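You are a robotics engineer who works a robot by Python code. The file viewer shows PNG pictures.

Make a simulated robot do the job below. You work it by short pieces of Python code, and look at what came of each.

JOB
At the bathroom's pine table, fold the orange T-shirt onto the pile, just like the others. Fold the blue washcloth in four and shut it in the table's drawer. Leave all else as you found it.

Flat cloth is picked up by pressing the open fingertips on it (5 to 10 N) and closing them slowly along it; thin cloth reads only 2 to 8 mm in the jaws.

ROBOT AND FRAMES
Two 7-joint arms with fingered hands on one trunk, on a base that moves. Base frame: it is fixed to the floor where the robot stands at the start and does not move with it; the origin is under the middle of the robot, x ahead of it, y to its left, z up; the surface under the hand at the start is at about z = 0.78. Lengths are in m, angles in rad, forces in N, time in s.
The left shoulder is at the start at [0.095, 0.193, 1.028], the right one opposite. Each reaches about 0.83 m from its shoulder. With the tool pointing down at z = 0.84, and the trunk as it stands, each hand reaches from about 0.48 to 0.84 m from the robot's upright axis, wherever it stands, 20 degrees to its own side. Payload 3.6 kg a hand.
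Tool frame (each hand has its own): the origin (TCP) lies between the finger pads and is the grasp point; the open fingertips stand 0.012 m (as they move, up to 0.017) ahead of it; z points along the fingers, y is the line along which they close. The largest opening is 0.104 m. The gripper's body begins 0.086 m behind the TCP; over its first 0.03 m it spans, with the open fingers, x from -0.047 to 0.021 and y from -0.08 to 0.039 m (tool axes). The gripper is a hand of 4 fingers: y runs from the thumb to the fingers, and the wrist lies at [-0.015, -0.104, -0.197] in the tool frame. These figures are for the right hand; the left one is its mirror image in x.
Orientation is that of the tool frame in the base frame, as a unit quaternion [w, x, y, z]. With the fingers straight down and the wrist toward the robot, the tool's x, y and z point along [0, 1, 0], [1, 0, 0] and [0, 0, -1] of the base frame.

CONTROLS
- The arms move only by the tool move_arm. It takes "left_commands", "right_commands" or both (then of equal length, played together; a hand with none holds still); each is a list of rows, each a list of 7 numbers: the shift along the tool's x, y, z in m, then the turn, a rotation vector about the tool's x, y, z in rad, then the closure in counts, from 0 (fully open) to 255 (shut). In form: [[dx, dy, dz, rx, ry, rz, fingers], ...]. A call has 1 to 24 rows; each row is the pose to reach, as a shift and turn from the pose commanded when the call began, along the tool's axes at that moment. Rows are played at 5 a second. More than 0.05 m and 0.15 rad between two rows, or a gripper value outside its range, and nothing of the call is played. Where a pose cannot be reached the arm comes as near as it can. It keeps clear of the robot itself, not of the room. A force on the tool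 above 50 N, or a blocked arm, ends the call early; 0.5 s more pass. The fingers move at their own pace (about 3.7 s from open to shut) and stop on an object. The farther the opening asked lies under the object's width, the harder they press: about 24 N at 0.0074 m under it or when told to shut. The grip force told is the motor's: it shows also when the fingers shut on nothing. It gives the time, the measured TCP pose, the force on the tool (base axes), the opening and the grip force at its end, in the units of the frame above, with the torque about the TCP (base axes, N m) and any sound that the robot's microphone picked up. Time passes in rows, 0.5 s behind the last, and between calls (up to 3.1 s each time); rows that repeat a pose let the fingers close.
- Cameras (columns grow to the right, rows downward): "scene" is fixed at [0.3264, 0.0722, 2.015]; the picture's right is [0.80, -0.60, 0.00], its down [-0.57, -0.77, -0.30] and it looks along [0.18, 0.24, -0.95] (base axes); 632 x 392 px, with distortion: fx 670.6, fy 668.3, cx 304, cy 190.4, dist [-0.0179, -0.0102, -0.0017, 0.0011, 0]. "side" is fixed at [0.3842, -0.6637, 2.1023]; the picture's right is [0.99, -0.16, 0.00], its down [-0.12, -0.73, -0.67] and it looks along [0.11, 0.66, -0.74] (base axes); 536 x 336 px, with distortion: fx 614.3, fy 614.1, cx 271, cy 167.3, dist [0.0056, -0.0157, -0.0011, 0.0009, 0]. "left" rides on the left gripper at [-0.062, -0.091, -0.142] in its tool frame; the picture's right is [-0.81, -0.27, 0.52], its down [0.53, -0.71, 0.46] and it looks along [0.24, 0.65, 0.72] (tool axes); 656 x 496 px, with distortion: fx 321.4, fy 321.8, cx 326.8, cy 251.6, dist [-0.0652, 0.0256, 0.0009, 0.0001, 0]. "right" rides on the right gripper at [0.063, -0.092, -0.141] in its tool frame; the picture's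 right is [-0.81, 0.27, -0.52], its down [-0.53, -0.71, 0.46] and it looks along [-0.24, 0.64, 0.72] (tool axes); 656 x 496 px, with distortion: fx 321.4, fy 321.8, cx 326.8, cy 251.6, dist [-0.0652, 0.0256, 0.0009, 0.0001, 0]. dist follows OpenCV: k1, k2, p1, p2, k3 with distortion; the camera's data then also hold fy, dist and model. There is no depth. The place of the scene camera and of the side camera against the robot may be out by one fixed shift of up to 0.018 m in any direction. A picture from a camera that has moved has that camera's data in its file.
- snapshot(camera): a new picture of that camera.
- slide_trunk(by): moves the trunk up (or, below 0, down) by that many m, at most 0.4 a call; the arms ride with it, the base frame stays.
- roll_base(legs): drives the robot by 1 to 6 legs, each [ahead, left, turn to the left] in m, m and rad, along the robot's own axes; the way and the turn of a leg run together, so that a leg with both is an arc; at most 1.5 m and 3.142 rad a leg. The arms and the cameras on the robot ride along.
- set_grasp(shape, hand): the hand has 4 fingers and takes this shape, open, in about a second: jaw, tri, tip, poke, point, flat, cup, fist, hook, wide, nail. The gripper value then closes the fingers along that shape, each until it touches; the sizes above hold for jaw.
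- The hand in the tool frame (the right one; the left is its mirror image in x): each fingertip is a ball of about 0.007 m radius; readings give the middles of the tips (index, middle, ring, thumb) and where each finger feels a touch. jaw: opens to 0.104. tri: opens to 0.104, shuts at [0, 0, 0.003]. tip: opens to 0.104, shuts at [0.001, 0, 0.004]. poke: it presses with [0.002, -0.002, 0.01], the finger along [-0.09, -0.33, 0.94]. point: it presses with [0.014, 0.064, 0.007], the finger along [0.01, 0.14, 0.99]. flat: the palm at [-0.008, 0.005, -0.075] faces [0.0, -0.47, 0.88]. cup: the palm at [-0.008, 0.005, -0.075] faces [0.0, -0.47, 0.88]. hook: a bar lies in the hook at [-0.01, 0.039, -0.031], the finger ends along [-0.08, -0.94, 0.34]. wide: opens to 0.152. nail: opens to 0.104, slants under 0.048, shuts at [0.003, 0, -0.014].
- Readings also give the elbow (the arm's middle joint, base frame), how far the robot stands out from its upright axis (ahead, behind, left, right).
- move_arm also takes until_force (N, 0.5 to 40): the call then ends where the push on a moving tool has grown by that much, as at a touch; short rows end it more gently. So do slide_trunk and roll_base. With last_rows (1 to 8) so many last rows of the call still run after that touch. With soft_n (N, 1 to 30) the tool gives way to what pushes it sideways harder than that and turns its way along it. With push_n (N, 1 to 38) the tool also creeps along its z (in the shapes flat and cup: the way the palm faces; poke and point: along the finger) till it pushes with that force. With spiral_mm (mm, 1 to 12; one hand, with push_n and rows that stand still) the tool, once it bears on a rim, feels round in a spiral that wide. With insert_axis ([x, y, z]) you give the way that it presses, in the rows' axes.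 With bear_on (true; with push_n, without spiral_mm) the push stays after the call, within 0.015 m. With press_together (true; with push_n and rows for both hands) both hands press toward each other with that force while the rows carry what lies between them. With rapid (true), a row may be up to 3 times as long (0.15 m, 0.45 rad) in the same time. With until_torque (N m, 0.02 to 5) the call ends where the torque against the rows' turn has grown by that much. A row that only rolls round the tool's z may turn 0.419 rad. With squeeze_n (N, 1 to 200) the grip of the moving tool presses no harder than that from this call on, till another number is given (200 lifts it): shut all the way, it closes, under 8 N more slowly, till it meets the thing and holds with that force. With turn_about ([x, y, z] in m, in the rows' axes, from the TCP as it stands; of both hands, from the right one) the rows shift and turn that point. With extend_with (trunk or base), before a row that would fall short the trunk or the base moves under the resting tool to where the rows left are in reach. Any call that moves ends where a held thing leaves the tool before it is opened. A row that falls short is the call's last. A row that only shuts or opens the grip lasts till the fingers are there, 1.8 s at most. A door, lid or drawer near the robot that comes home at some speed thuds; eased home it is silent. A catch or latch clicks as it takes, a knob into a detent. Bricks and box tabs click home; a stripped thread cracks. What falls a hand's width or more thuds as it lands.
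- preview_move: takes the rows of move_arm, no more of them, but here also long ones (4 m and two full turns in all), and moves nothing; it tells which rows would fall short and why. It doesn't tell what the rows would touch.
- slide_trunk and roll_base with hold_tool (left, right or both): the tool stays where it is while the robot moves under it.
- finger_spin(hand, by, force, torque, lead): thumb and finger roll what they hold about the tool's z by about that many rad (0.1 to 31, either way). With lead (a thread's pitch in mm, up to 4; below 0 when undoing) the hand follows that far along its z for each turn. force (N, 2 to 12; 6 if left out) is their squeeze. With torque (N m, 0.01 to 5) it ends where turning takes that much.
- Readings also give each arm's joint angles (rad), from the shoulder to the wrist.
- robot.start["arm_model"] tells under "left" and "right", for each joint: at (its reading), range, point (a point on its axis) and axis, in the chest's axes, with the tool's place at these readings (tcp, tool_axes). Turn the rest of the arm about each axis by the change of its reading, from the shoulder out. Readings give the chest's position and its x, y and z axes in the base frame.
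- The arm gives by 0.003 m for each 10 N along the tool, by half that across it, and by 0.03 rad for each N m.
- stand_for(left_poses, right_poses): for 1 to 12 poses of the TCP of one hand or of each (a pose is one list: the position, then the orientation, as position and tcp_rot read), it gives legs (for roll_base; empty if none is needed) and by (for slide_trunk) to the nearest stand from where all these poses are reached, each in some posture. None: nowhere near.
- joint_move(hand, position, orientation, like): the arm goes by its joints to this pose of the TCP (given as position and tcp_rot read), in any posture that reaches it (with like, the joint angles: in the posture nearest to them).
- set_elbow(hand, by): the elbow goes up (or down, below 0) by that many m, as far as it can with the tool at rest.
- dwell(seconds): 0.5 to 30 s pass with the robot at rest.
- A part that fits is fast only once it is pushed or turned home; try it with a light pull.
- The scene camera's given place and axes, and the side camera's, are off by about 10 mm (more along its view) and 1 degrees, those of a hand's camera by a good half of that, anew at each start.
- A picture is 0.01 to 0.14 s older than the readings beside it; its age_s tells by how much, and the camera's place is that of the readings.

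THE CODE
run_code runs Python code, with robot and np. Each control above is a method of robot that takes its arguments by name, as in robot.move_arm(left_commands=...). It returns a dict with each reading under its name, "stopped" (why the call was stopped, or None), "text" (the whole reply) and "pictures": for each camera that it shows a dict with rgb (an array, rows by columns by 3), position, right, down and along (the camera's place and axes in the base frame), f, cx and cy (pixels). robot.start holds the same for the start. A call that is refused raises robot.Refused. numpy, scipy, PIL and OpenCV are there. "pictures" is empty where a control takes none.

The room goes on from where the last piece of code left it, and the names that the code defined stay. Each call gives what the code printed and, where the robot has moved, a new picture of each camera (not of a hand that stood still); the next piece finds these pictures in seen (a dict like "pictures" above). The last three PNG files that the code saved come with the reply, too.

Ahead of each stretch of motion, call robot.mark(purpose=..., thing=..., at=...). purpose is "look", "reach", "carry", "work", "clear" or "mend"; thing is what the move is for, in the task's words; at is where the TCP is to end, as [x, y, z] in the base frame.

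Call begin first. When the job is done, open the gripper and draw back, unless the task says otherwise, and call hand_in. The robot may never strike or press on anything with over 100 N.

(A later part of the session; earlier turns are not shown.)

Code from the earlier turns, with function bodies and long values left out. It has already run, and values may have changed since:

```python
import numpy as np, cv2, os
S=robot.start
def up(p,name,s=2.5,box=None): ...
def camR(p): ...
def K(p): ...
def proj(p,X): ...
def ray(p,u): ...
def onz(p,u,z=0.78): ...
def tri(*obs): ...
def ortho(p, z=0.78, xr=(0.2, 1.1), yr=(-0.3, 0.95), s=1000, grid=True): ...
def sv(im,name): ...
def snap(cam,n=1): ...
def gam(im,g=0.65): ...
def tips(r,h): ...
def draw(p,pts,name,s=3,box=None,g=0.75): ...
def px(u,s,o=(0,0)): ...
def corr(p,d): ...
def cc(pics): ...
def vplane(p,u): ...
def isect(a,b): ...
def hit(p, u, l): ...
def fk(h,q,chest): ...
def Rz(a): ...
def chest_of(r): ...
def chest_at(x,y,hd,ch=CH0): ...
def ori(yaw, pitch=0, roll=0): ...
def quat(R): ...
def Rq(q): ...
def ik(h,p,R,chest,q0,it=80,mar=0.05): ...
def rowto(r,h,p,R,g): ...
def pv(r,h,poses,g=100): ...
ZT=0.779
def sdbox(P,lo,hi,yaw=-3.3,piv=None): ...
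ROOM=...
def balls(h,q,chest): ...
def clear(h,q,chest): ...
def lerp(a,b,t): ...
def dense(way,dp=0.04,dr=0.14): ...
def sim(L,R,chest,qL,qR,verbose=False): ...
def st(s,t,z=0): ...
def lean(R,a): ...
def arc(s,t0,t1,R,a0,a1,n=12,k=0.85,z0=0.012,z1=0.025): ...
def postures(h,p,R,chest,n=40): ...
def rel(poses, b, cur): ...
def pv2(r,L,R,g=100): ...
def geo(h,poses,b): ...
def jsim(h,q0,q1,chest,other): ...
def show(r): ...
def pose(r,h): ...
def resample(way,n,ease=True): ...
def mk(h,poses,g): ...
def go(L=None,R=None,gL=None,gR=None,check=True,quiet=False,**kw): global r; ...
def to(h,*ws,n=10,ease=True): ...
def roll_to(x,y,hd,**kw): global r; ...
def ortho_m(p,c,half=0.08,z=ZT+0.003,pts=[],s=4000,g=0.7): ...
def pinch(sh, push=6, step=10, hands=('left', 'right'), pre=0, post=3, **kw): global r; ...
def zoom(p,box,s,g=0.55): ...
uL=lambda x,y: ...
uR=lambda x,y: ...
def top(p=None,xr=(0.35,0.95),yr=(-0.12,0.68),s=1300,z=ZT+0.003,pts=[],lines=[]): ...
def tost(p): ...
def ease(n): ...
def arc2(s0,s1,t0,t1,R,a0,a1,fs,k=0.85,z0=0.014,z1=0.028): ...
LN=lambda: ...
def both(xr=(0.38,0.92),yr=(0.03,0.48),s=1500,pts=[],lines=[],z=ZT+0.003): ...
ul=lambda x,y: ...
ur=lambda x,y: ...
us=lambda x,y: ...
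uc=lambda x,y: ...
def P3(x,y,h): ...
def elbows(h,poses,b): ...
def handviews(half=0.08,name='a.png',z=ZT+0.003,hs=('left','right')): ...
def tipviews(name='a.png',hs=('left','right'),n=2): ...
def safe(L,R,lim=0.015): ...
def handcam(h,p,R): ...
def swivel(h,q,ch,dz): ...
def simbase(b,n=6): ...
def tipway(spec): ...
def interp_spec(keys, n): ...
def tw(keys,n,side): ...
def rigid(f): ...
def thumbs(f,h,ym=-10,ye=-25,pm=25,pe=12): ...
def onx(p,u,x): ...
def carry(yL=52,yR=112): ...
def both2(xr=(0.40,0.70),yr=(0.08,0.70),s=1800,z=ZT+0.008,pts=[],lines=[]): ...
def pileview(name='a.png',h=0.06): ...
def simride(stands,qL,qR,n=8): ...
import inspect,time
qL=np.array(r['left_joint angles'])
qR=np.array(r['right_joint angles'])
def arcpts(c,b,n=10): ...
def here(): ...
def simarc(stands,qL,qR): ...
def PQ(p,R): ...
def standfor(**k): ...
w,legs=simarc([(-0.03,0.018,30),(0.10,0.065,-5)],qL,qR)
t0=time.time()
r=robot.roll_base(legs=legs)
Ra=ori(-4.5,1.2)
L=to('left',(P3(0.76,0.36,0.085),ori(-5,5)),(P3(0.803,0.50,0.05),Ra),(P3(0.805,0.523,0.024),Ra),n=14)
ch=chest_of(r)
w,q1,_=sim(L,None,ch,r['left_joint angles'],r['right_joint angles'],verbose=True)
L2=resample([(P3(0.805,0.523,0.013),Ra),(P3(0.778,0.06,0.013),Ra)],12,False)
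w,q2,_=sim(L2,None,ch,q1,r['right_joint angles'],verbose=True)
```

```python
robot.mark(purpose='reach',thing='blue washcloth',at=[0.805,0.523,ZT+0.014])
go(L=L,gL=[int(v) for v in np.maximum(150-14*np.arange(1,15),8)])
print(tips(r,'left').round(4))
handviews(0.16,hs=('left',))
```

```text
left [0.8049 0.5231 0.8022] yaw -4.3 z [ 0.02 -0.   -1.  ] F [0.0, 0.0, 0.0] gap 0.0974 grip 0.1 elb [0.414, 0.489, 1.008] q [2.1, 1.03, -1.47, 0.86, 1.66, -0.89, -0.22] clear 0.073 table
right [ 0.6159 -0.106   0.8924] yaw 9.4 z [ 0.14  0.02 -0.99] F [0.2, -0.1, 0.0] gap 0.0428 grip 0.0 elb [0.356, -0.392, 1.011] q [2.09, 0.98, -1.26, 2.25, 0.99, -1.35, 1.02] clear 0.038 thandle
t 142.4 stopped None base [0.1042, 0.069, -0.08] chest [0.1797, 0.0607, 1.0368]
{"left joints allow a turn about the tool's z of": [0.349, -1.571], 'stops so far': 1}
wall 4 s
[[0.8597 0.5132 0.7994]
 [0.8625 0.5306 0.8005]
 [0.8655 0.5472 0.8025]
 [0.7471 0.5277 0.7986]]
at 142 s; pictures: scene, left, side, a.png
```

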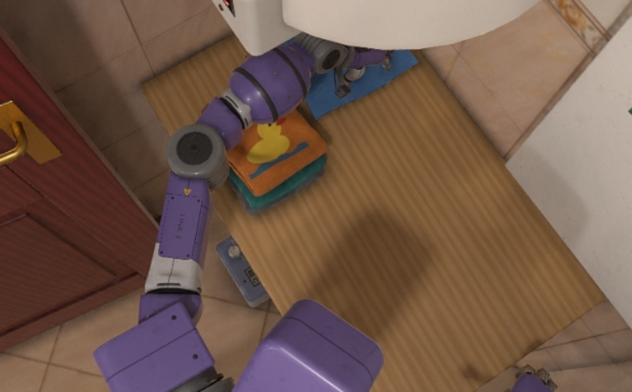

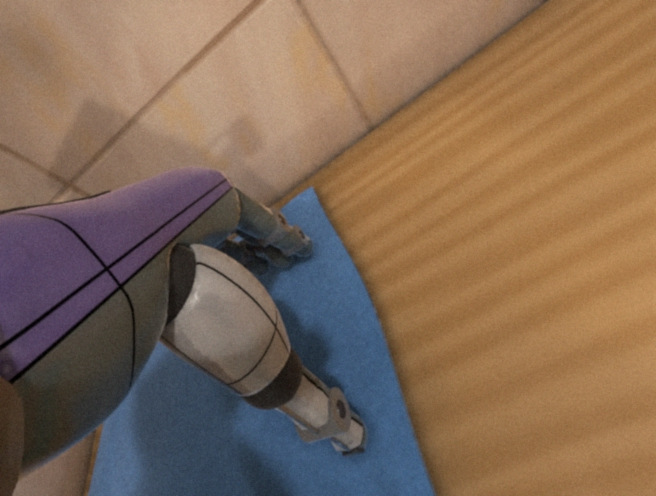

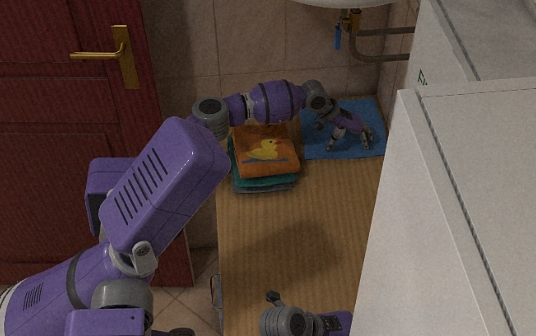

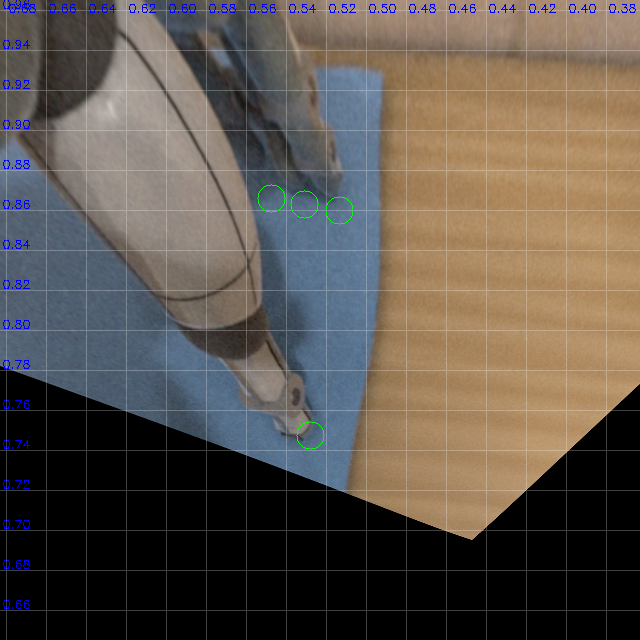

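```python
robot.mark(purpose='work',thing='blue washcloth',at=[0.805,0.523,ZT+0.014])
Ra=ori(-4.5,0.8)
go(L=[(P3(0.805,0.524,h),Ra) for h in (0.019,0.016,0.014,0.0125,0.011)],until_force=4)
print(tips(r,'left').round(4)); print(r['text'])
```

```text
left [0.8057 0.5234 0.7937] yaw -4.8 z [ 0.02  0.   -1.  ] F [0.2, 0.5, 1.7] gap 0.0968 grip 0.0 elb [0.416, 0.487, 1.003] q [2.08, 1.02, -1.46, 0.84, 1.67, -0.87, -0.25] clear 0.064 table
right [ 0.6157 -0.106   0.8925] yaw 9.4 z [ 0.14  0.02 -0.99] F [0.1, 0.0, -0.1] gap 0.0428 grip 0.1 elb [0.356, -0.392, 1.011] q [2.09, 0.98, -1.26, 2.25, 0.99, -1.35, 1.02] clear 0.038 thandle
t 144.2 stopped stopped in row 5 (left hand): the force on the tool changed by as much as was asked; the commanded pose now lies on the row's line, as far along as the tool got base [0.1041, 0.069, -0.08] chest [0.1795, 0.0607, 1.0368]
{"left joints allow a turn about the tool's z of": [0.349, -1.571], 'stops so far': 1, 'stopped in row 5 (left hand)': "the force on the tool changed by as much as was asked; the commanded pose now lies on the row's line, as far along as the tool got"}
wall 5 s
[[0.8604 0.513  0.791 ]
 [0.8633 0.5304 0.7921]
 [0.8665 0.547  0.7941]
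 [0.748  0.5285 0.79  ]]
time_s: 144.2
left_position: [0.8057, 0.5234, 0.7937]
left_tcp_rot: [0.007, 0.736, 0.677, 0.008]
left_force: [0.2, 0.5, 1.7]
left_ft_torque: [0.03, 0.02, -0.02]
left_finger_gap: 0.0968
left_grip_force: 0.0
left_shape: jaw
left_fingertips: [[-0.0058, 0.0553, 0.0039], [0.0118, 0.0568, 0.0028], [0.0286, 0.0586, 0.0009], [0.0003, -0.058, 0.0025]]
left_joint angles: [2.077, 1.025, -1.456, 0.84, 1.672, -0.874, -0.251]
left_elbow: [0.416, 0.487, 1.003]
right_position: [0.6157, -0.106, 0.8925]
right_tcp_rot: [0.046, 0.645, 0.761, 0.055]
right_force: [0.1, 0.0, -0.1]
right_ft_torque: [0.0, 0.0, -0.01]
right_finger_gap: 0.0428
right_grip_force: 0.1
right_shape: jaw
right_fingertips: [[0.0056, 0.0291, 0.004], [-0.0107, 0.0294, 0.0042], [-0.0271, 0.0289, -0.0004], [0.0004, -0.0289, 0.0024]]
right_joint angles: [2.094, 0.984, -1.26, 2.248, 0.99, -1.349, 1.025]
right_elbow: [0.356, -0.392, 1.011]
left joints allow a turn about the tool's z of: [0.349, -1.571]
trunk travel left (down, up): [-0.252, 0.284]
robot x, y, heading: [0.1041, 0.069, -0.08]
stands out: [0.74, 0.29, 0.59, 0.5]
chest position: [0.1795, 0.0607, 1.0368]
chest axes: [[0.8, -0.0641, -0.5966], [0.0799, 0.9968, 0.0001], [0.5947, -0.0477, 0.8026]]
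stops so far: 1
stopped in row 5 (left hand): the force on the tool changed by as much as was asked; the commanded pose now lies on the row's line, as far along as the tool got
at 144 s; pictures: scene, left, side
```

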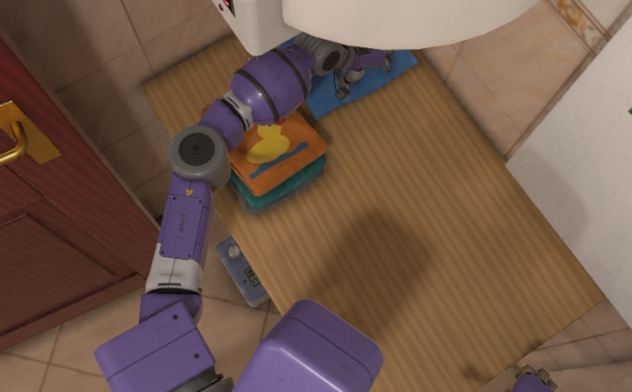

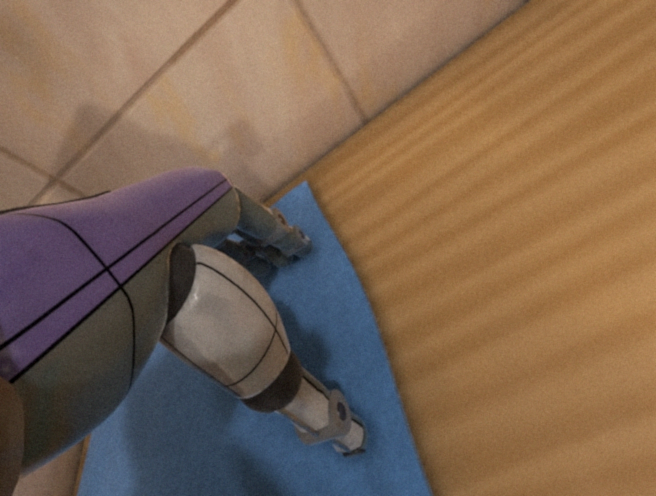

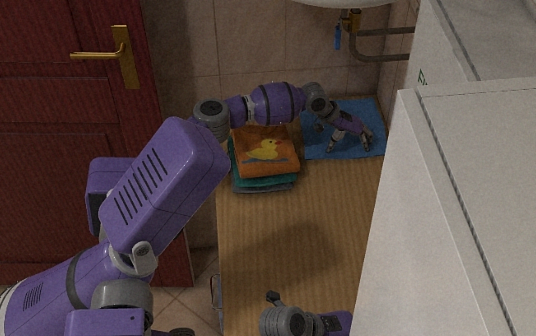

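```python
Ra=ori(-4.5,0.4)
robot.mark(purpose='work',thing='blue washcloth',at=[0.778,0.065,ZT+0.0135])
u=np.array([-0.058,-1.0]); u/=np.linalg.norm(u); p0=np.array([0.805,0.524])
go(L=[(P3(*(p0+u*s),0.0133),Ra) for s in (0,0.008,0.024,0.045,0.07,0.095,0.12,0.14)])
print(tips(r,'left').round(4), r['left_ft_torque'])
sv(both((0.6,1.0),(0.25,0.8),1300),'c.png')
```

```text
left [0.7964 0.3851 0.7933] yaw -4.5 z [ 0.01 -0.   -1.  ] F [-0.2, 0.8, 2.6] gap 0.0919 grip 0.1 elb [0.415, 0.489, 1.0101] q [2.13, 1.03, -1.56, 1.34, 1.31, -0.89, 0.4] clear 0.065 table
right [ 0.6158 -0.1059  0.8927] yaw 9.4 z [ 0.14  0.02 -0.99] F [0.0, -0.1, -0.1] gap 0.0428 grip 0.0 elb [0.356, -0.392, 1.011] q [2.1, 0.98, -1.26, 2.25, 0.99, -1.35, 1.02] clear 0.039 thandle
t 146.3 stopped None base [0.1042, 0.069, -0.08] chest [0.1796, 0.0607, 1.0361]
{"left joints allow a turn about the tool's z of": [1.047, -1.92], 'stops so far': 1}
wall 8 s
[[0.8522 0.3749 0.79  ]
 [0.8535 0.3916 0.7905]
 [0.8557 0.4076 0.7926]
 [0.7401 0.3884 0.7908]] [0.01, -0.13, 0.02]
at 146 s; pictures: scene, left, side, c.png
```

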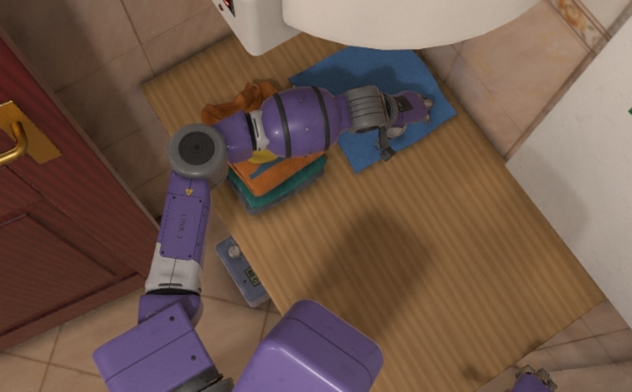

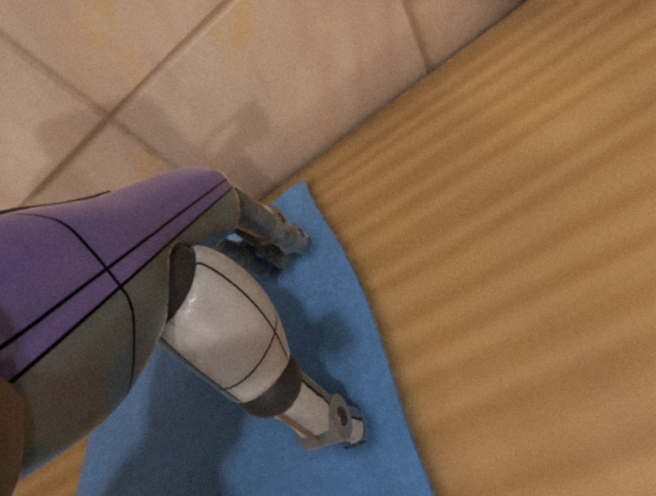

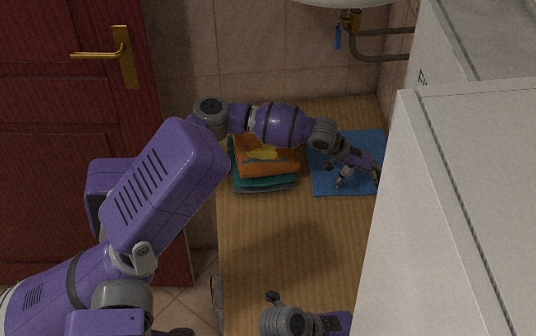

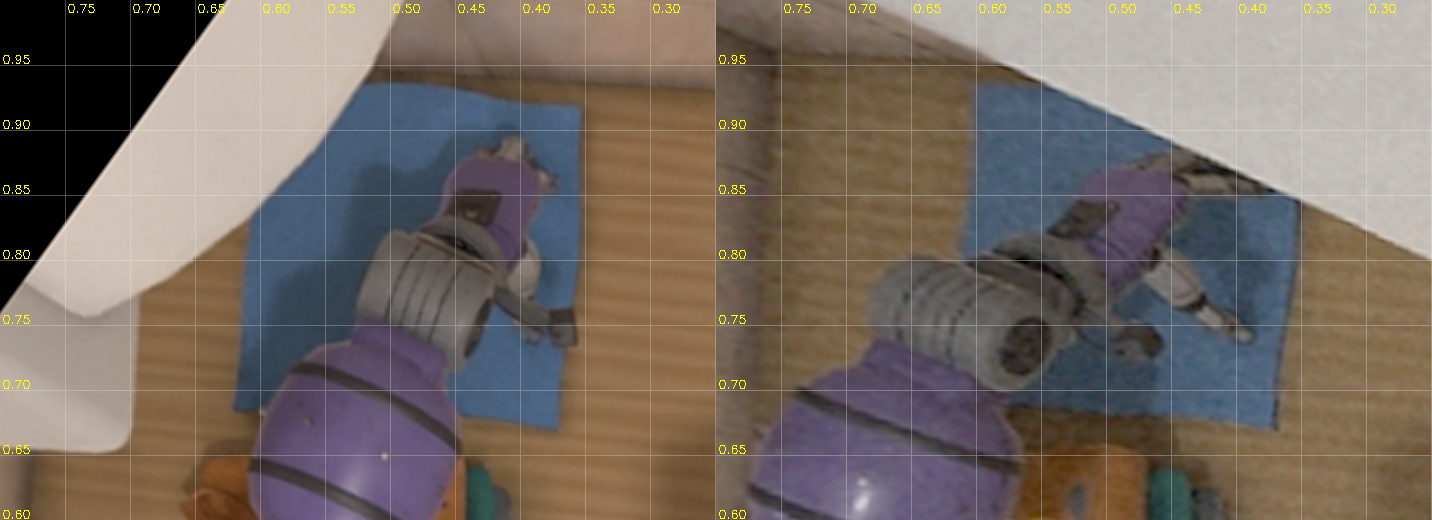

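```python
def trial(yc,xf,stand=None,verbose=False):
    ch=chest_of(r) if stand is None else chest_at(*stand)
    qL=np.array(r['left_joint angles']); qR=np.array(r['right_joint angles'])
    xe=0.796-0.07*(0.385-(yc-0.10))
    w,qL,_=sim(resample([pose(r,'left'),(P3(xe,yc-0.10,0.013),Ra)],8,False),None,ch,qL,qR); print(' slide',w)
    xn=xe-0.12+0.012; Rp=ori(-4,4)
    L=resample([(P3(xe,yc-0.10,0.013),Ra),(P3(xn,yc+0.09,0.05),Rp),(P3(xn+0.008,yc+0.095,0.014),Rp),(P3(xf-0.165,yc+0.10,0.08),ori(-4,0)),(P3(xf-0.12,yc+0.10,0.11),ori(-4,-5)),(P3(xf-0.035,yc+0.095,0.025),ori(-4,8))],30,False)
    R=resample([pose(r,'right'),(P3(xn-0.015,yc-0.10,0.05),Rp),(P3(xn-0.008,yc-0.095,0.014),Rp),(P3(xf-0.18,yc-0.09,0.08),ori(-4,0)),(P3(xf-0.135,yc-0.09,0.11),ori(-4,-5)),(P3(xf-0.05,yc-0.095,0.025),ori(-4,8))],30,False)
    w,qL,qR=sim(L,R,ch,qL,qR,verbose); print(' fold1',w)
    x2=xf-0.062
    L2=resample([L[-1],(P3(x2+0.01,yc+0.12,0.06),ori(-70,4)),(P3(x2+0.008,yc+0.11,0.014),ori(-94,4)),(P3(x2,yc+0.03,0.10),ori(-94,0)),(P3(x2-0.008,yc-0.09,0.03),ori(-94,8))],30,False)
    R2=resample([R[-1],(P3(0.62,-0.08,0.12),ori(10,5))],30,False)
    w,_,_=sim(L2,R2,ch,qL,qR,verbose); print(' fold2 L',w)
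    R2=resample([R[-1],(P3(x2-0.01,yc-0.12,0.06),ori(60,4)),(P3(x2-0.008,yc-0.11,0.014),ori(86,4)),(P3(x2,yc-0.03,0.10),ori(86,0)),(P3(x2+0.008,yc+0.09,0.03),ori(86,8))],30,False)
    L2=resample([L[-1],(P3(0.62,0.42,0.15),ori(0,5))],30,False)
    w,_,_=sim(L2,R2,ch,qL,qR,verbose); print(' fold2 R',w)
th_=ROOM.pop('thandle')
for yc,xf in[(0.2,0.77),(0.2,0.74),(0.16,0.75),(0.23,0.76)]:
    print(yc,xf); trial(yc,xf)
ROOM['thandle']=th_
```

```text
0.2 0.77
 slide {'errL': 0, 'errR': 0, 'room': (np.float64(0.052), 'right tall', 7), 'arms': np.float64(0.132)}
 fold1 {'errL': 0, 'errR': 0, 'room': (np.float64(0.021), 'left door', 19), 'arms': np.float64(0.014)}
 fold2 L {'errL': 0, 'errR': 0, 'room': (np.float64(0.017), 'right tall', 13), 'arms': np.float64(0.032)}
 fold2 R {'errL': 0, 'errR': np.float64(0.015), 'room': (np.float64(-0.014), 'right tall', 13), 'arms': np.float64(0.029)}
0.2 0.74
 slide {'errL': 0, 'errR': 0, 'room': (np.float64(0.052), 'right tall', 7), 'arms': np.float64(0.132)}
 fold1 {'errL': 0, 'errR': 0, 'room': (np.float64(0.008), 'left door', 19), 'arms': np.float64(0.014)}
 fold2 L {'errL': 0, 'errR': 0, 'room': (np.float64(0.022), 'right tall', 13), 'arms': np.float64(0.032)}
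 fold2 R {'errL': 0, 'errR': 0, 'room': (np.float64(-0.013), 'right tall', 16), 'arms': np.float64(0.029)}
0.16 0.75
 slide {'errL': 0, 'errR': 0, 'room': (np.float64(0.052), 'right tall', 7), 'arms': np.float64(0.098)}
 fold1 {'errL': 0, 'errR': 0, 'room': (np.float64(0.027), 'right tall', 7), 'arms': np.float64(-0.002)}
 fold2 L {'errL': 0, 'errR': 0, 'room': (np.float64(0.019), 'right tall', 11), 'arms': np.float64(0.031)}
 fold2 R {'errL': 0, 'errR': 0, 'room': (np.float64(-0.027), 'right tall', 18), 'arms': np.float64(0.03)}
0.23 0.76
 slide {'errL': 0, 'errR': 0, 'room': (np.float64(0.052), 'right tall', 7), 'arms': np.float64(0.159)}
 fold1 {'errL': 0, 'errR': 0, 'room': (np.float64(0.001), 'left door', 19), 'arms': np.float64(0.015)}
 fold2 L {'errL': 0, 'errR': 0, 'room': (np.float64(0.02), 'right tall', 15), 'arms': np.float64(0.033)}
 fold2 R {'errL': 0, 'errR': np.float64(0.024), 'room': (np.float64(-0.003), 'left door', 28), 'arms': np.float64(0.028)}
at 146 s; pictures: none, as the robot has not moved
```

```python
def trial2(yc,xf,stand):
    ch=chest_of(r)
    qL=np.array(r['left_joint angles']); qR=np.array(r['right_joint angles'])
    xe=0.796-0.07*(0.385-(yc-0.10))
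    w,qL,_=sim(resample([pose(r,'left'),(P3(xe,yc-0.10,0.013),Ra)],8,False),None,ch,qL,qR)
    xn=xe-0.12+0.012; Rp=ori(-4,4)
    L=resample([(P3(xe,yc-0.10,0.013),Ra),(P3(xn,yc+0.09,0.05),Rp),(P3(xn+0.008,yc+0.10,0.014),Rp),(P3(xn,yc+0.10,0.04),Rp)],14,False)
    R=resample([pose(r,'right'),(P3(xn-0.015,yc-0.11,0.05),Rp),(P3(xn-0.008,yc-0.10,0.014),Rp),(P3(xn-0.016,yc-0.10,0.04),Rp)],14,False)
    w,qL,qR=sim(L,R,ch,qL,qR); print(' pinch',w['room'],w['arms'])
    ch=chest_at(*stand); dy=stand[1]-0.069; yc+=dy
    pl=fk('left',qL,ch); pr=fk('right',qR,ch)
    L=resample([pl[:2],(P3(xf-0.165,yc+0.10,0.08),ori(-4,0)),(P3(xf-0.12,yc+0.10,0.11),ori(-4,-5)),(P3(xf-0.035,yc+0.095,0.025),ori(-4,8))],16,False)
    R=resample([pr[:2],(P3(xf-0.18,yc-0.09,0.08),ori(-4,0)),(P3(xf-0.135,yc-0.09,0.11),ori(-4,-5)),(P3(xf-0.05,yc-0.095,0.025),ori(-4,8))],16,False)
    w,qL,qR=sim(L,R,ch,qL,qR); print(' fold1',w)
    x2=xf-0.062
    L2=resample([L[-1],(P3(x2+0.01,yc+0.12,0.06),ori(-70,4)),(P3(x2+0.008,yc+0.11,0.014),ori(-94,4)),(P3(x2,yc+0.03,0.10),ori(-94,0)),(P3(x2-0.008,yc-0.09,0.03),ori(-94,8))],24,False)
    R2=resample([R[-1],(P3(0.56,-0.10,0.12),ori(10,5))],24,False)
    w,_,_=sim(L2,R2,ch,qL,qR); print(' fold2 L',w)
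    R2=resample([R[-1],(P3(x2-0.01,yc-0.12,0.06),ori(60,4)),(P3(x2-0.008,yc-0.11,0.014),ori(86,4)),(P3(x2,yc-0.03,0.10),ori(86,0)),(P3(x2+0.008,yc+0.09,0.03),ori(86,8))],24,False)
    L2=resample([L[-1],(P3(0.55,0.36,0.15),ori(0,5))],24,False)
    w,_,_=sim(L2,R2,ch,qL,qR); print(' fold2 R',w)
th_=ROOM.pop('thandle')
for yc,xf,st in[(0.18,0.65,(-0.04,0.06,-4.6)),(0.18,0.62,(-0.06,0.05,-4.6)),(0.18,0.68,(0.0,0.05,-4.6)),(0.15,0.63,(-0.06,0.069,-4.6))]:
    print(yc,xf,st); trial2(yc,xf,st)
ROOM['thandle']=th_
```

```text
0.18 0.65 (-0.04, 0.06, -4.6)
 pinch (np.float64(0.027), 'right tall', 6) 0.021
 fold1 {'errL': 0, 'errR': 0, 'room': (np.float64(0.039), 'left dhandle', 4), 'arms': np.float64(0.015)}
 fold2 L {'errL': 0, 'errR': 0, 'room': (np.float64(0.06), 'left door', 3), 'arms': np.float64(0.036)}
 fold2 R {'errL': 0, 'errR': np.float64(0.018), 'room': (np.float64(0.026), 'left dhandle', 23), 'arms': np.float64(0.032)}
0.18 0.62 (-0.06, 0.05, -4.6)
 pinch (np.float64(0.027), 'right tall', 6) 0.021
 fold1 {'errL': 0, 'errR': 0, 'room': (np.float64(0.043), 'left dhandle', 6), 'arms': np.float64(0.015)}
 fold2 L {'errL': 0, 'errR': 0, 'room': (np.float64(0.068), 'left dhandle', 4), 'arms': np.float64(0.036)}
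 fold2 R {'errL': 0, 'errR': np.float64(0.011), 'room': (np.float64(0.033), 'left dhandle', 23), 'arms': np.float64(0.032)}
0.18 0.68 (0.0, 0.05, -4.6)
 pinch (np.float64(0.027), 'right tall', 6) 0.021
 fold1 {'errL': 0, 'errR': 0, 'room': (np.float64(0.042), 'left door', 3), 'arms': np.float64(0.015)}
 fold2 L {'errL': 0, 'errR': 0, 'room': (np.float64(0.063), 'left door', 4), 'arms': np.float64(0.036)}
 fold2 R {'errL': 0, 'errR': np.float64(0.011), 'room': (np.float64(0.029), 'left dhandle', 23), 'arms': np.float64(0.032)}
0.15 0.63 (-0.06, 0.069, -4.6)
 pinch (np.float64(0.026), 'right tall', 7) 0.012
 fold1 {'errL': 0, 'errR': 0, 'room': (np.float64(0.039), 'left dhandle', 4), 'arms': np.float64(0.015)}
 fold2 L {'errL': 0, 'errR': 0, 'room': (np.float64(0.062), 'left door', 4), 'arms': np.float64(0.035)}
 fold2 R {'errL': 0, 'errR': np.float64(0.007), 'room': (np.float64(0.023), 'left dhandle', 23), 'arms': np.float64(0.033)}
at 146 s; pictures: none, as the robot has not moved
```

```python
robot.mark(purpose='work',thing='blue washcloth',at=[0.773,0.085,ZT+0.0135])
Ra=ori(-4.5,0.6)
L=resample([(P3(0.7964,0.385,0.0135),Ra),(P3(0.772,0.085,0.0135),Ra)],12,True)
safe(L,None)
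go(L=L)
print(tips(r,'left').round(4), r['left_ft_torque'])
sv(both((0.55,1.0),(-0.05,0.55),1300),'c.png')
```

```text
{'errL': 0, 'errR': 0, 'room': (0.039, 'right thandle', 11), 'arms': np.float64(0.117)}
left [0.7723 0.0847 0.7933] yaw -4.2 z [ 0.01 -0.   -1.  ] F [-0.4, 0.9, 3.5] gap 0.0905 grip 0.0 elb [0.508, 0.349, 1.007] q [2.15, 0.49, -1.6, 1.49, 0.93, -1.2, 1.14] clear 0.063 table
right [ 0.6156 -0.1058  0.8927] yaw 9.4 z [ 0.14  0.02 -0.99] F [0.3, 0.2, -0.1] gap 0.0428 grip 0.2 elb [0.356, -0.392, 1.011] q [2.09, 0.98, -1.26, 2.25, 0.99, -1.35, 1.02] clear 0.039 thandle
t 149.4 stopped None base [0.1041, 0.069, -0.08] chest [0.1793, 0.0608, 1.0371]
{"left joints allow a turn about the tool's z of": [1.571, -1.571], 'stops so far': 1}
wall 11 s
[[0.8282 0.0748 0.7903]
 [0.8297 0.0914 0.7895]
 [0.8315 0.1074 0.793 ]
 [0.7179 0.0878 0.7904]] [0.06, -0.11, 0.04]
at 150 s; pictures: scene, left, side, c.png
```

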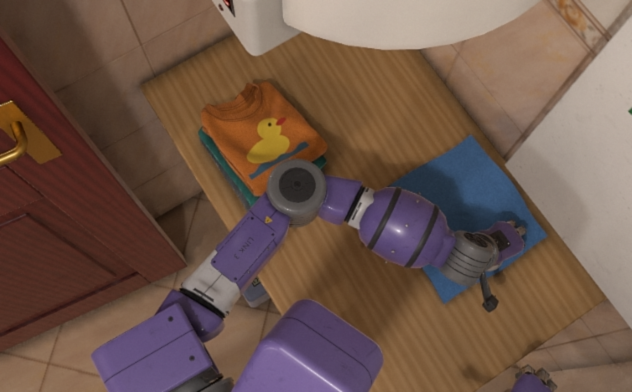

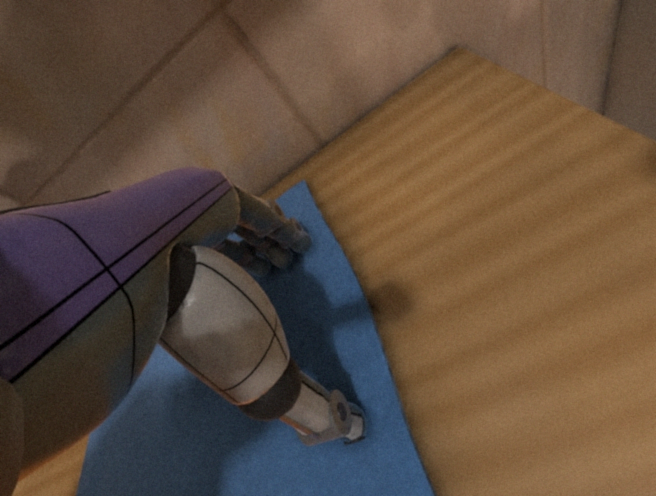

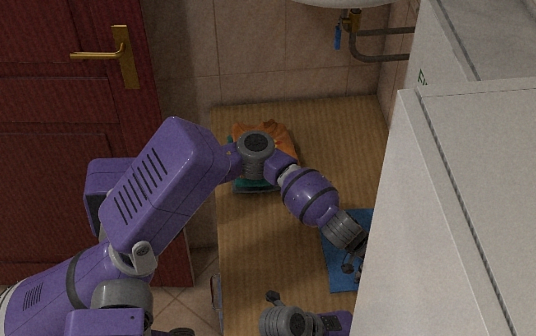

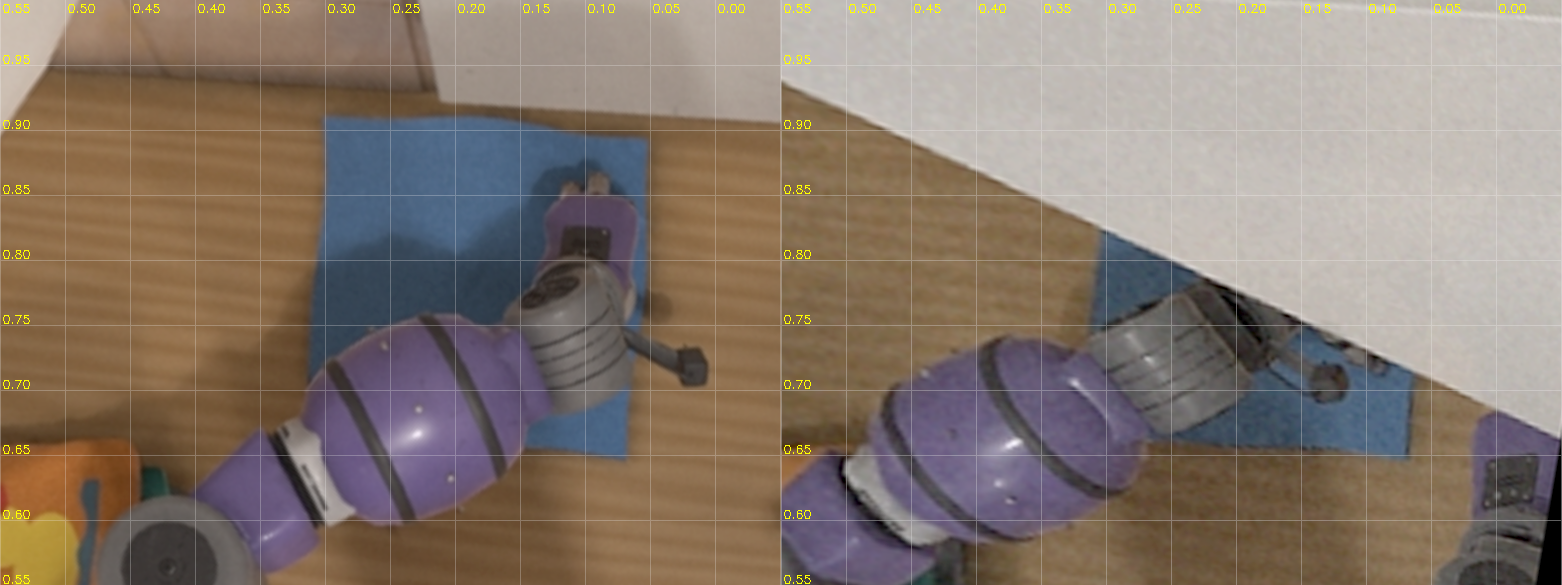

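```python
import linecache
Rp=ori(-3.5,4)
L=to('left',(P3(0.770,0.088,0.035),Ra),(P3(0.72,0.22,0.06),ori(-4,3)),(P3(0.686,0.288,0.048),Rp),(P3(0.683,0.292,0.028),Rp),n=13)
R=to('right',(P3(0.618,-0.03,0.10),ori(3,6)),(P3(0.655,0.08,0.055),Rp),(P3(0.669,0.095,0.028),Rp),n=11); R=[pose(r,'right')]*2+R
gL=[8,20,36,52,68,84,100,116,130,142,150,150,150]
w=sim(L,R,chest_of(r),r['left_joint angles'],r['right_joint angles'],True)[0]; print(w)
if w['room'][0]>0.02 and w['arms']>0.012:
    robot.mark(purpose='reach',thing='blue washcloth, its two near corners',at=list(P3(0.669,0.095,0.014)))
    go(L,R,gL,150)
    print(tips(r,'left').round(4),tips(r,'right').round(4))
    handviews(0.1)
    sv(both((0.55,1.0),(-0.05,0.45),1500),'c.png')
```

```text
0  l e0.000 elb[0.51 0.35 1.01] q[ 2.2  0.5 -1.6  1.5  0.9 -1.2  1.1] wcab 0.067 r e0.000 elb[ 0.36 -0.39  1.01] q[ 2.1  1.  -1.3  2.2  1.  -1.3  1. ] thandle 0.039 arms 0.115
1  l e0.000 elb[0.5  0.36 1.02] q[ 2.2  0.5 -1.6  1.5  1.  -1.2  1.1] wcab 0.066 r e0.000 elb[ 0.36 -0.39  1.01] q[ 2.1  1.  -1.3  2.2  1.  -1.3  1. ] thandle 0.039 arms 0.119
2  l e0.000 elb[0.5  0.38 1.02] q[ 2.2  0.6 -1.6  1.6  1.  -1.2  1.1] wcab 0.073 r e0.000 elb[ 0.37 -0.38  1.01] q[ 2.1  0.9 -1.3  2.2  1.  -1.4  1.1] thandle 0.036 arms 0.118
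3  l e0.000 elb[0.49 0.4  1.02] q[ 2.2  0.7 -1.6  1.7  1.  -1.2  1.1] wcab 0.082 r e0.000 elb[ 0.38 -0.37  1.01] q[ 2.1  0.9 -1.3  2.2  0.9 -1.4  1.1] thandle 0.033 arms 0.116
4  l e0.000 elb[0.48 0.42 1.02] q[ 2.2  0.7 -1.6  1.7  1.  -1.2  1.1] wcab 0.091 r e0.000 elb[ 0.4  -0.35  1.01] q[ 2.1  0.8 -1.3  2.2  0.9 -1.5  1.2] thandle 0.024 arms 0.111
5  l e0.000 elb[0.46 0.44 1.02] q[ 2.2  0.8 -1.6  1.8  1.  -1.2  1.1] table 0.101 r e0.000 elb[ 0.43 -0.33  1.01] q[ 2.1  0.7 -1.3  2.2  0.9 -1.6  1.3] thandle 0.025 arms 0.106
6  l e0.000 elb[0.45 0.46 1.03] q[ 2.2  0.9 -1.6  1.9  1.  -1.2  1.1] table 0.105 r e0.000 elb[ 0.44 -0.3   1.  ] q[ 2.1  0.6 -1.4  2.1  0.8 -1.6  1.3] thandle 0.024 arms 0.092
7  l e0.000 elb[0.43 0.48 1.03] q[ 2.2  1.  -1.6  1.9  1.  -1.2  1.1] heater 0.107 r e0.000 elb[ 0.46 -0.28  1.  ] q[ 2.1  0.5 -1.4  2.1  0.8 -1.6  1.4] thandle 0.022 arms 0.073
8  l e0.000 elb[0.41 0.49 1.02] q[ 2.2  1.1 -1.6  2.   1.  -1.2  1. ] table 0.104 r e0.000 elb[ 0.47 -0.25  1.  ] q[ 2.1  0.4 -1.4  2.   0.8 -1.6  1.4] thandle 0.022 arms 0.054
9  l e0.000 elb[0.39 0.51 1.02] q[ 2.2  1.1 -1.6  2.   1.  -1.1  1. ] door 0.097 r e0.000 elb[ 0.48 -0.23  0.99] q[ 2.1  0.3 -1.4  1.9  0.8 -1.6  1.4] thandle 0.033 arms 0.039
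10  l e0.000 elb[0.38 0.52 1.02] q[ 2.2  1.2 -1.6  2.   1.  -1.1  1. ] door 0.078 r e0.000 elb[ 0.48 -0.21  0.99] q[ 2.1  0.3 -1.4  1.8  0.8 -1.6  1.5] tall 0.038 arms 0.029
11  l e0.000 elb[0.37 0.52 1.02] q[ 2.2  1.2 -1.6  2.   0.9 -1.1  1. ] door 0.069 r e0.000 elb[ 0.48 -0.2   0.98] q[ 2.1  0.2 -1.5  1.8  0.7 -1.6  1.5] tall 0.040 arms 0.026
12  l e0.000 elb[0.37 0.52 1.02] q[ 2.1  1.2 -1.6  2.   0.9 -1.1  1. ] door 0.066 r e0.000 elb[ 0.48 -0.19  0.98] q[ 2.   0.2 -1.5  1.7  0.7 -1.6  1.5] tall 0.042 arms 0.022
{'errL': 0, 'errR': 0, 'room': (np.float64(0.022), 'right thandle', 7), 'arms': np.float64(0.022)}
left [0.6838 0.2924 0.8059] yaw -3.8 z [ 0.07 -0.01 -1.  ] F [-0.4, -0.3, 0.0] gap 0.0422 grip 0.1 elb [0.367, 0.523, 1.018] q [2.19, 1.22, -1.64, 2.05, 0.94, -1.06, 1.02] clear 0.067 door
right [0.6692 0.0952 0.8069] yaw -3.5 z [ 0.07 -0.   -1.  ] F [0.2, -0.1, -0.1] gap 0.0428 grip 0.1 elb [0.484, -0.193, 0.973] q [2.04, 0.21, -1.46, 1.74, 0.71, -1.6, 1.45] clear 0.041 tall
t 152.8 stopped None base [0.1042, 0.069, -0.08] chest [0.1803, 0.0607, 1.034]
{"left joints allow a turn about the tool's z of": [3.491, -2.269], "right joints allow a turn about the tool's z of": [1.571, -2.618], 'stops so far': 1}
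wall 6 s
[[0.7112 0.2843 0.8043]
 [0.7124 0.3012 0.8036]
 [0.716  0.3173 0.8066]
 [0.6555 0.2949 0.8006]] [[0.6988 0.099  0.8049]
 [0.6981 0.0827 0.8047]
 [0.6963 0.0664 0.8093]
 [0.6406 0.0973 0.8025]]
at 153 s; pictures: scene, right, left, side, a.png, c.png
```

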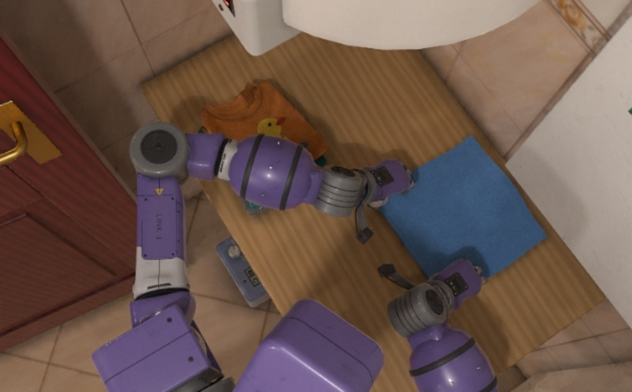

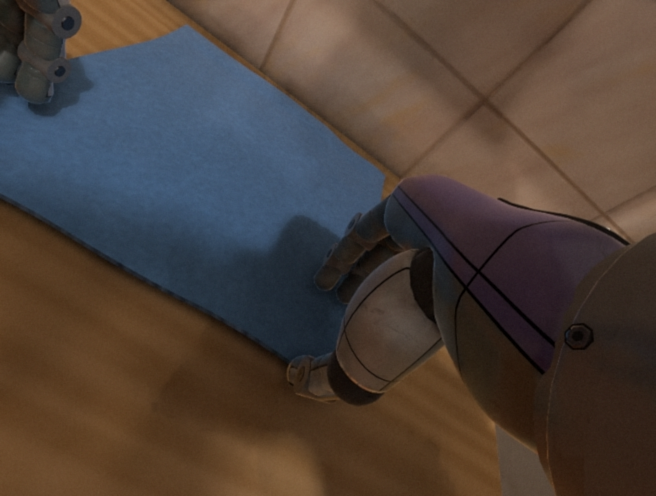

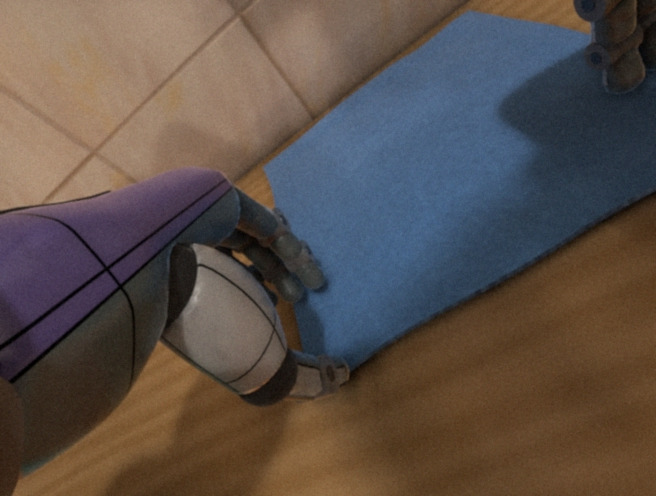

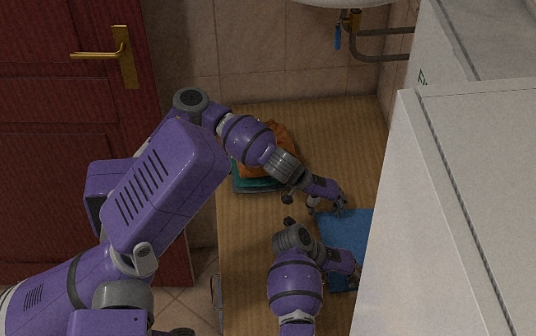

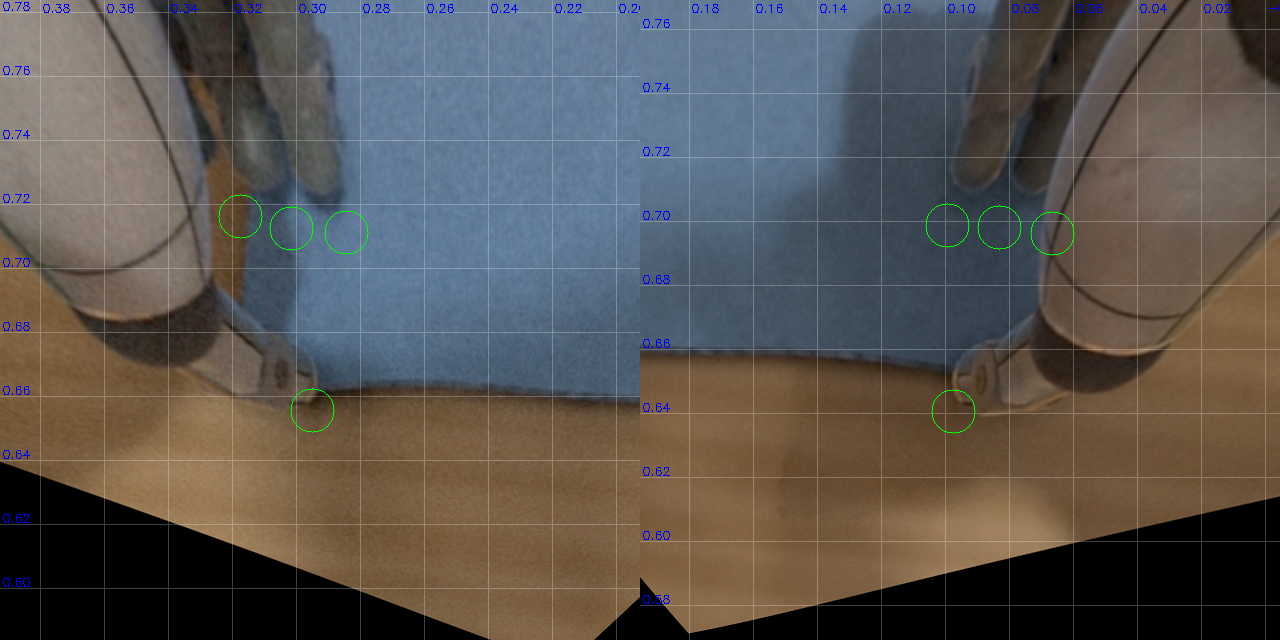

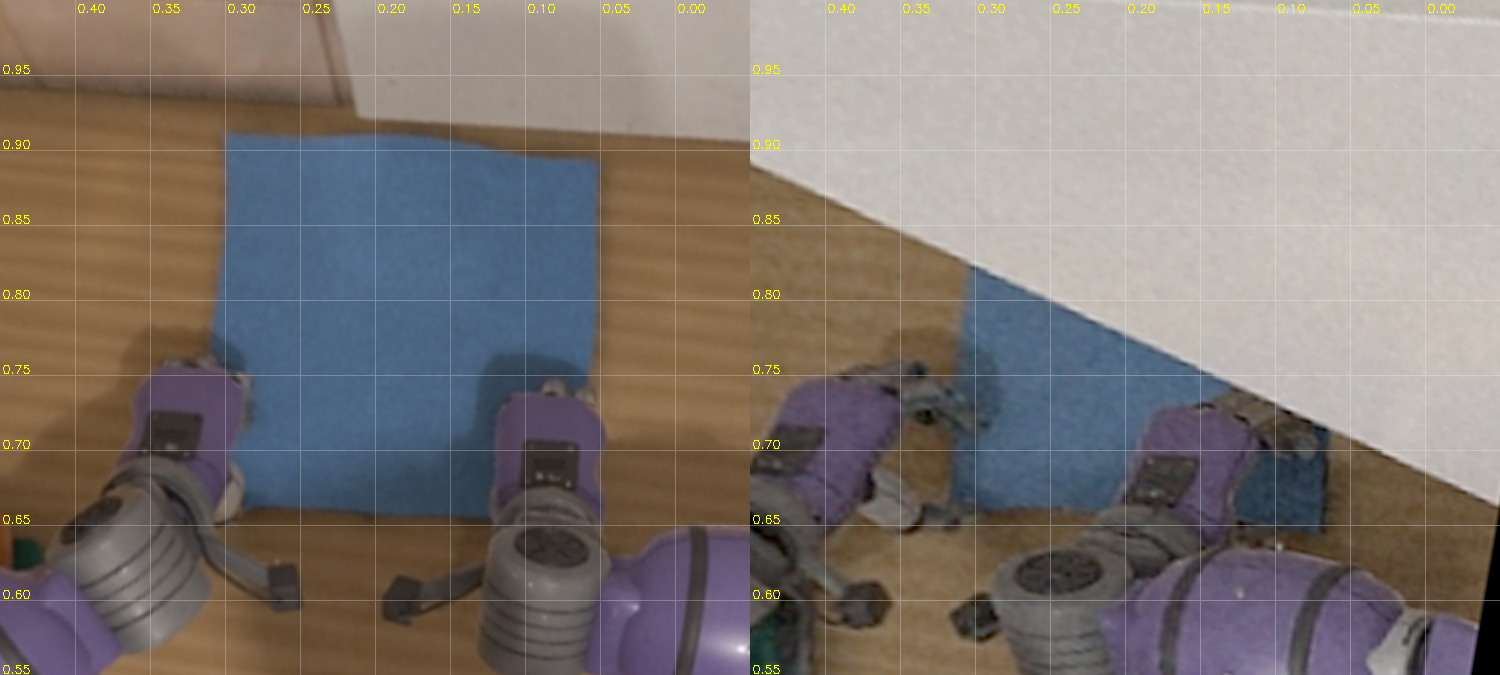

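```python
L=to('left',(P3(0.6785,0.2915,0.018),ori(-3.5,3.5)),n=3); R=to('right',(P3(0.668,0.095,0.018),ori(-3.5,4.5)),n=3)
go(L,R,150,150,quiet=True); print(r['left_force'],r['right_force'])
go([pose(r,'left')]*4,[pose(r,'right')]*4,push_n=6,check=False,quiet=True)
print(r['left_position'],r['right_position'],r['left_force'],r['right_force'],r['left_ft_torque'],r['right_ft_torque'])
print(tips(r,'left').round(4),tips(r,'right').round(4))
robot.mark(purpose='work',thing='blue washcloth: pinch the near corners',at=list(P3(0.685,0.095,0.014)))
pinch({'left':0.85,'right':0.85},step=11,post=2,squeeze_n=16)
tipviews()
```

```text
[0.1, 0.1, 0.0] [0.5, 0.5, -0.1]
[0.6785, 0.291, 0.7937] [0.668, 0.0946, 0.7941] [-0.2, 0.6, 6.3] [-0.8, 0.2, 7.3] [-0.02, 0.15, -0.01] [-0.01, 0.22, -0.02]
[[0.7059 0.283  0.7919]
 [0.7081 0.2998 0.7918]
 [0.7106 0.3161 0.7943]
 [0.6501 0.2933 0.7886]] [[0.6976 0.0985 0.7925]
 [0.697  0.0822 0.7922]
 [0.6951 0.0658 0.7967]
 [0.6381 0.0965 0.7883]]
left [0.6955 0.2897 0.7919] yaw -3.5 z [ 0.07 -0.   -1.  ] F [-1.7, -0.7, 6.4] gap 0.0142 grip 15.4 elb [0.378, 0.516, 1.013] q [2.14, 1.18, -1.64, 1.99, 0.9, -1.03, 1.03] clear 0.061 table
right [0.6839 0.0943 0.7934] yaw -3.4 z [ 0.09 -0.   -1.  ] F [-1.6, 0.5, 6.3] gap 0.0115 grip 15.7 elb [0.483, -0.192, 0.968] q [2.02, 0.2, -1.49, 1.68, 0.66, -1.53, 1.44] clear 0.044 tall
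t 157.7 stopped None base [0.1041, 0.069, -0.08] chest [0.1785, 0.0606, 1.0368]
{'left_mean force': [-1.82, -0.32, 5.57], 'right_mean force': [-1.82, 0.04, 6.16], "left joints allow a turn about the tool's z of": [3.316, -2.443], "right joints allow a turn about the tool's z of": [1.571, -2.443], 'stops so far': 1}
wall 14
[[-0.0048, 0.0129, 0.0034], [0.011, 0.011, 0.0018], [0.0265, 0.0094, 0.0012], [-0.0018, -0.0032, -0.0015]]
[[0.0058, 0.0113, 0.0037], [-0.0106, 0.0123, 0.003], [-0.0271, 0.0082, 0.0011], [0.0012, -0.0038, -0.0002]]
left diff 4.135294756425387 None
right diff 2.5813889162077106 None
at 158 s; pictures: scene, right, left, side, a.png
```

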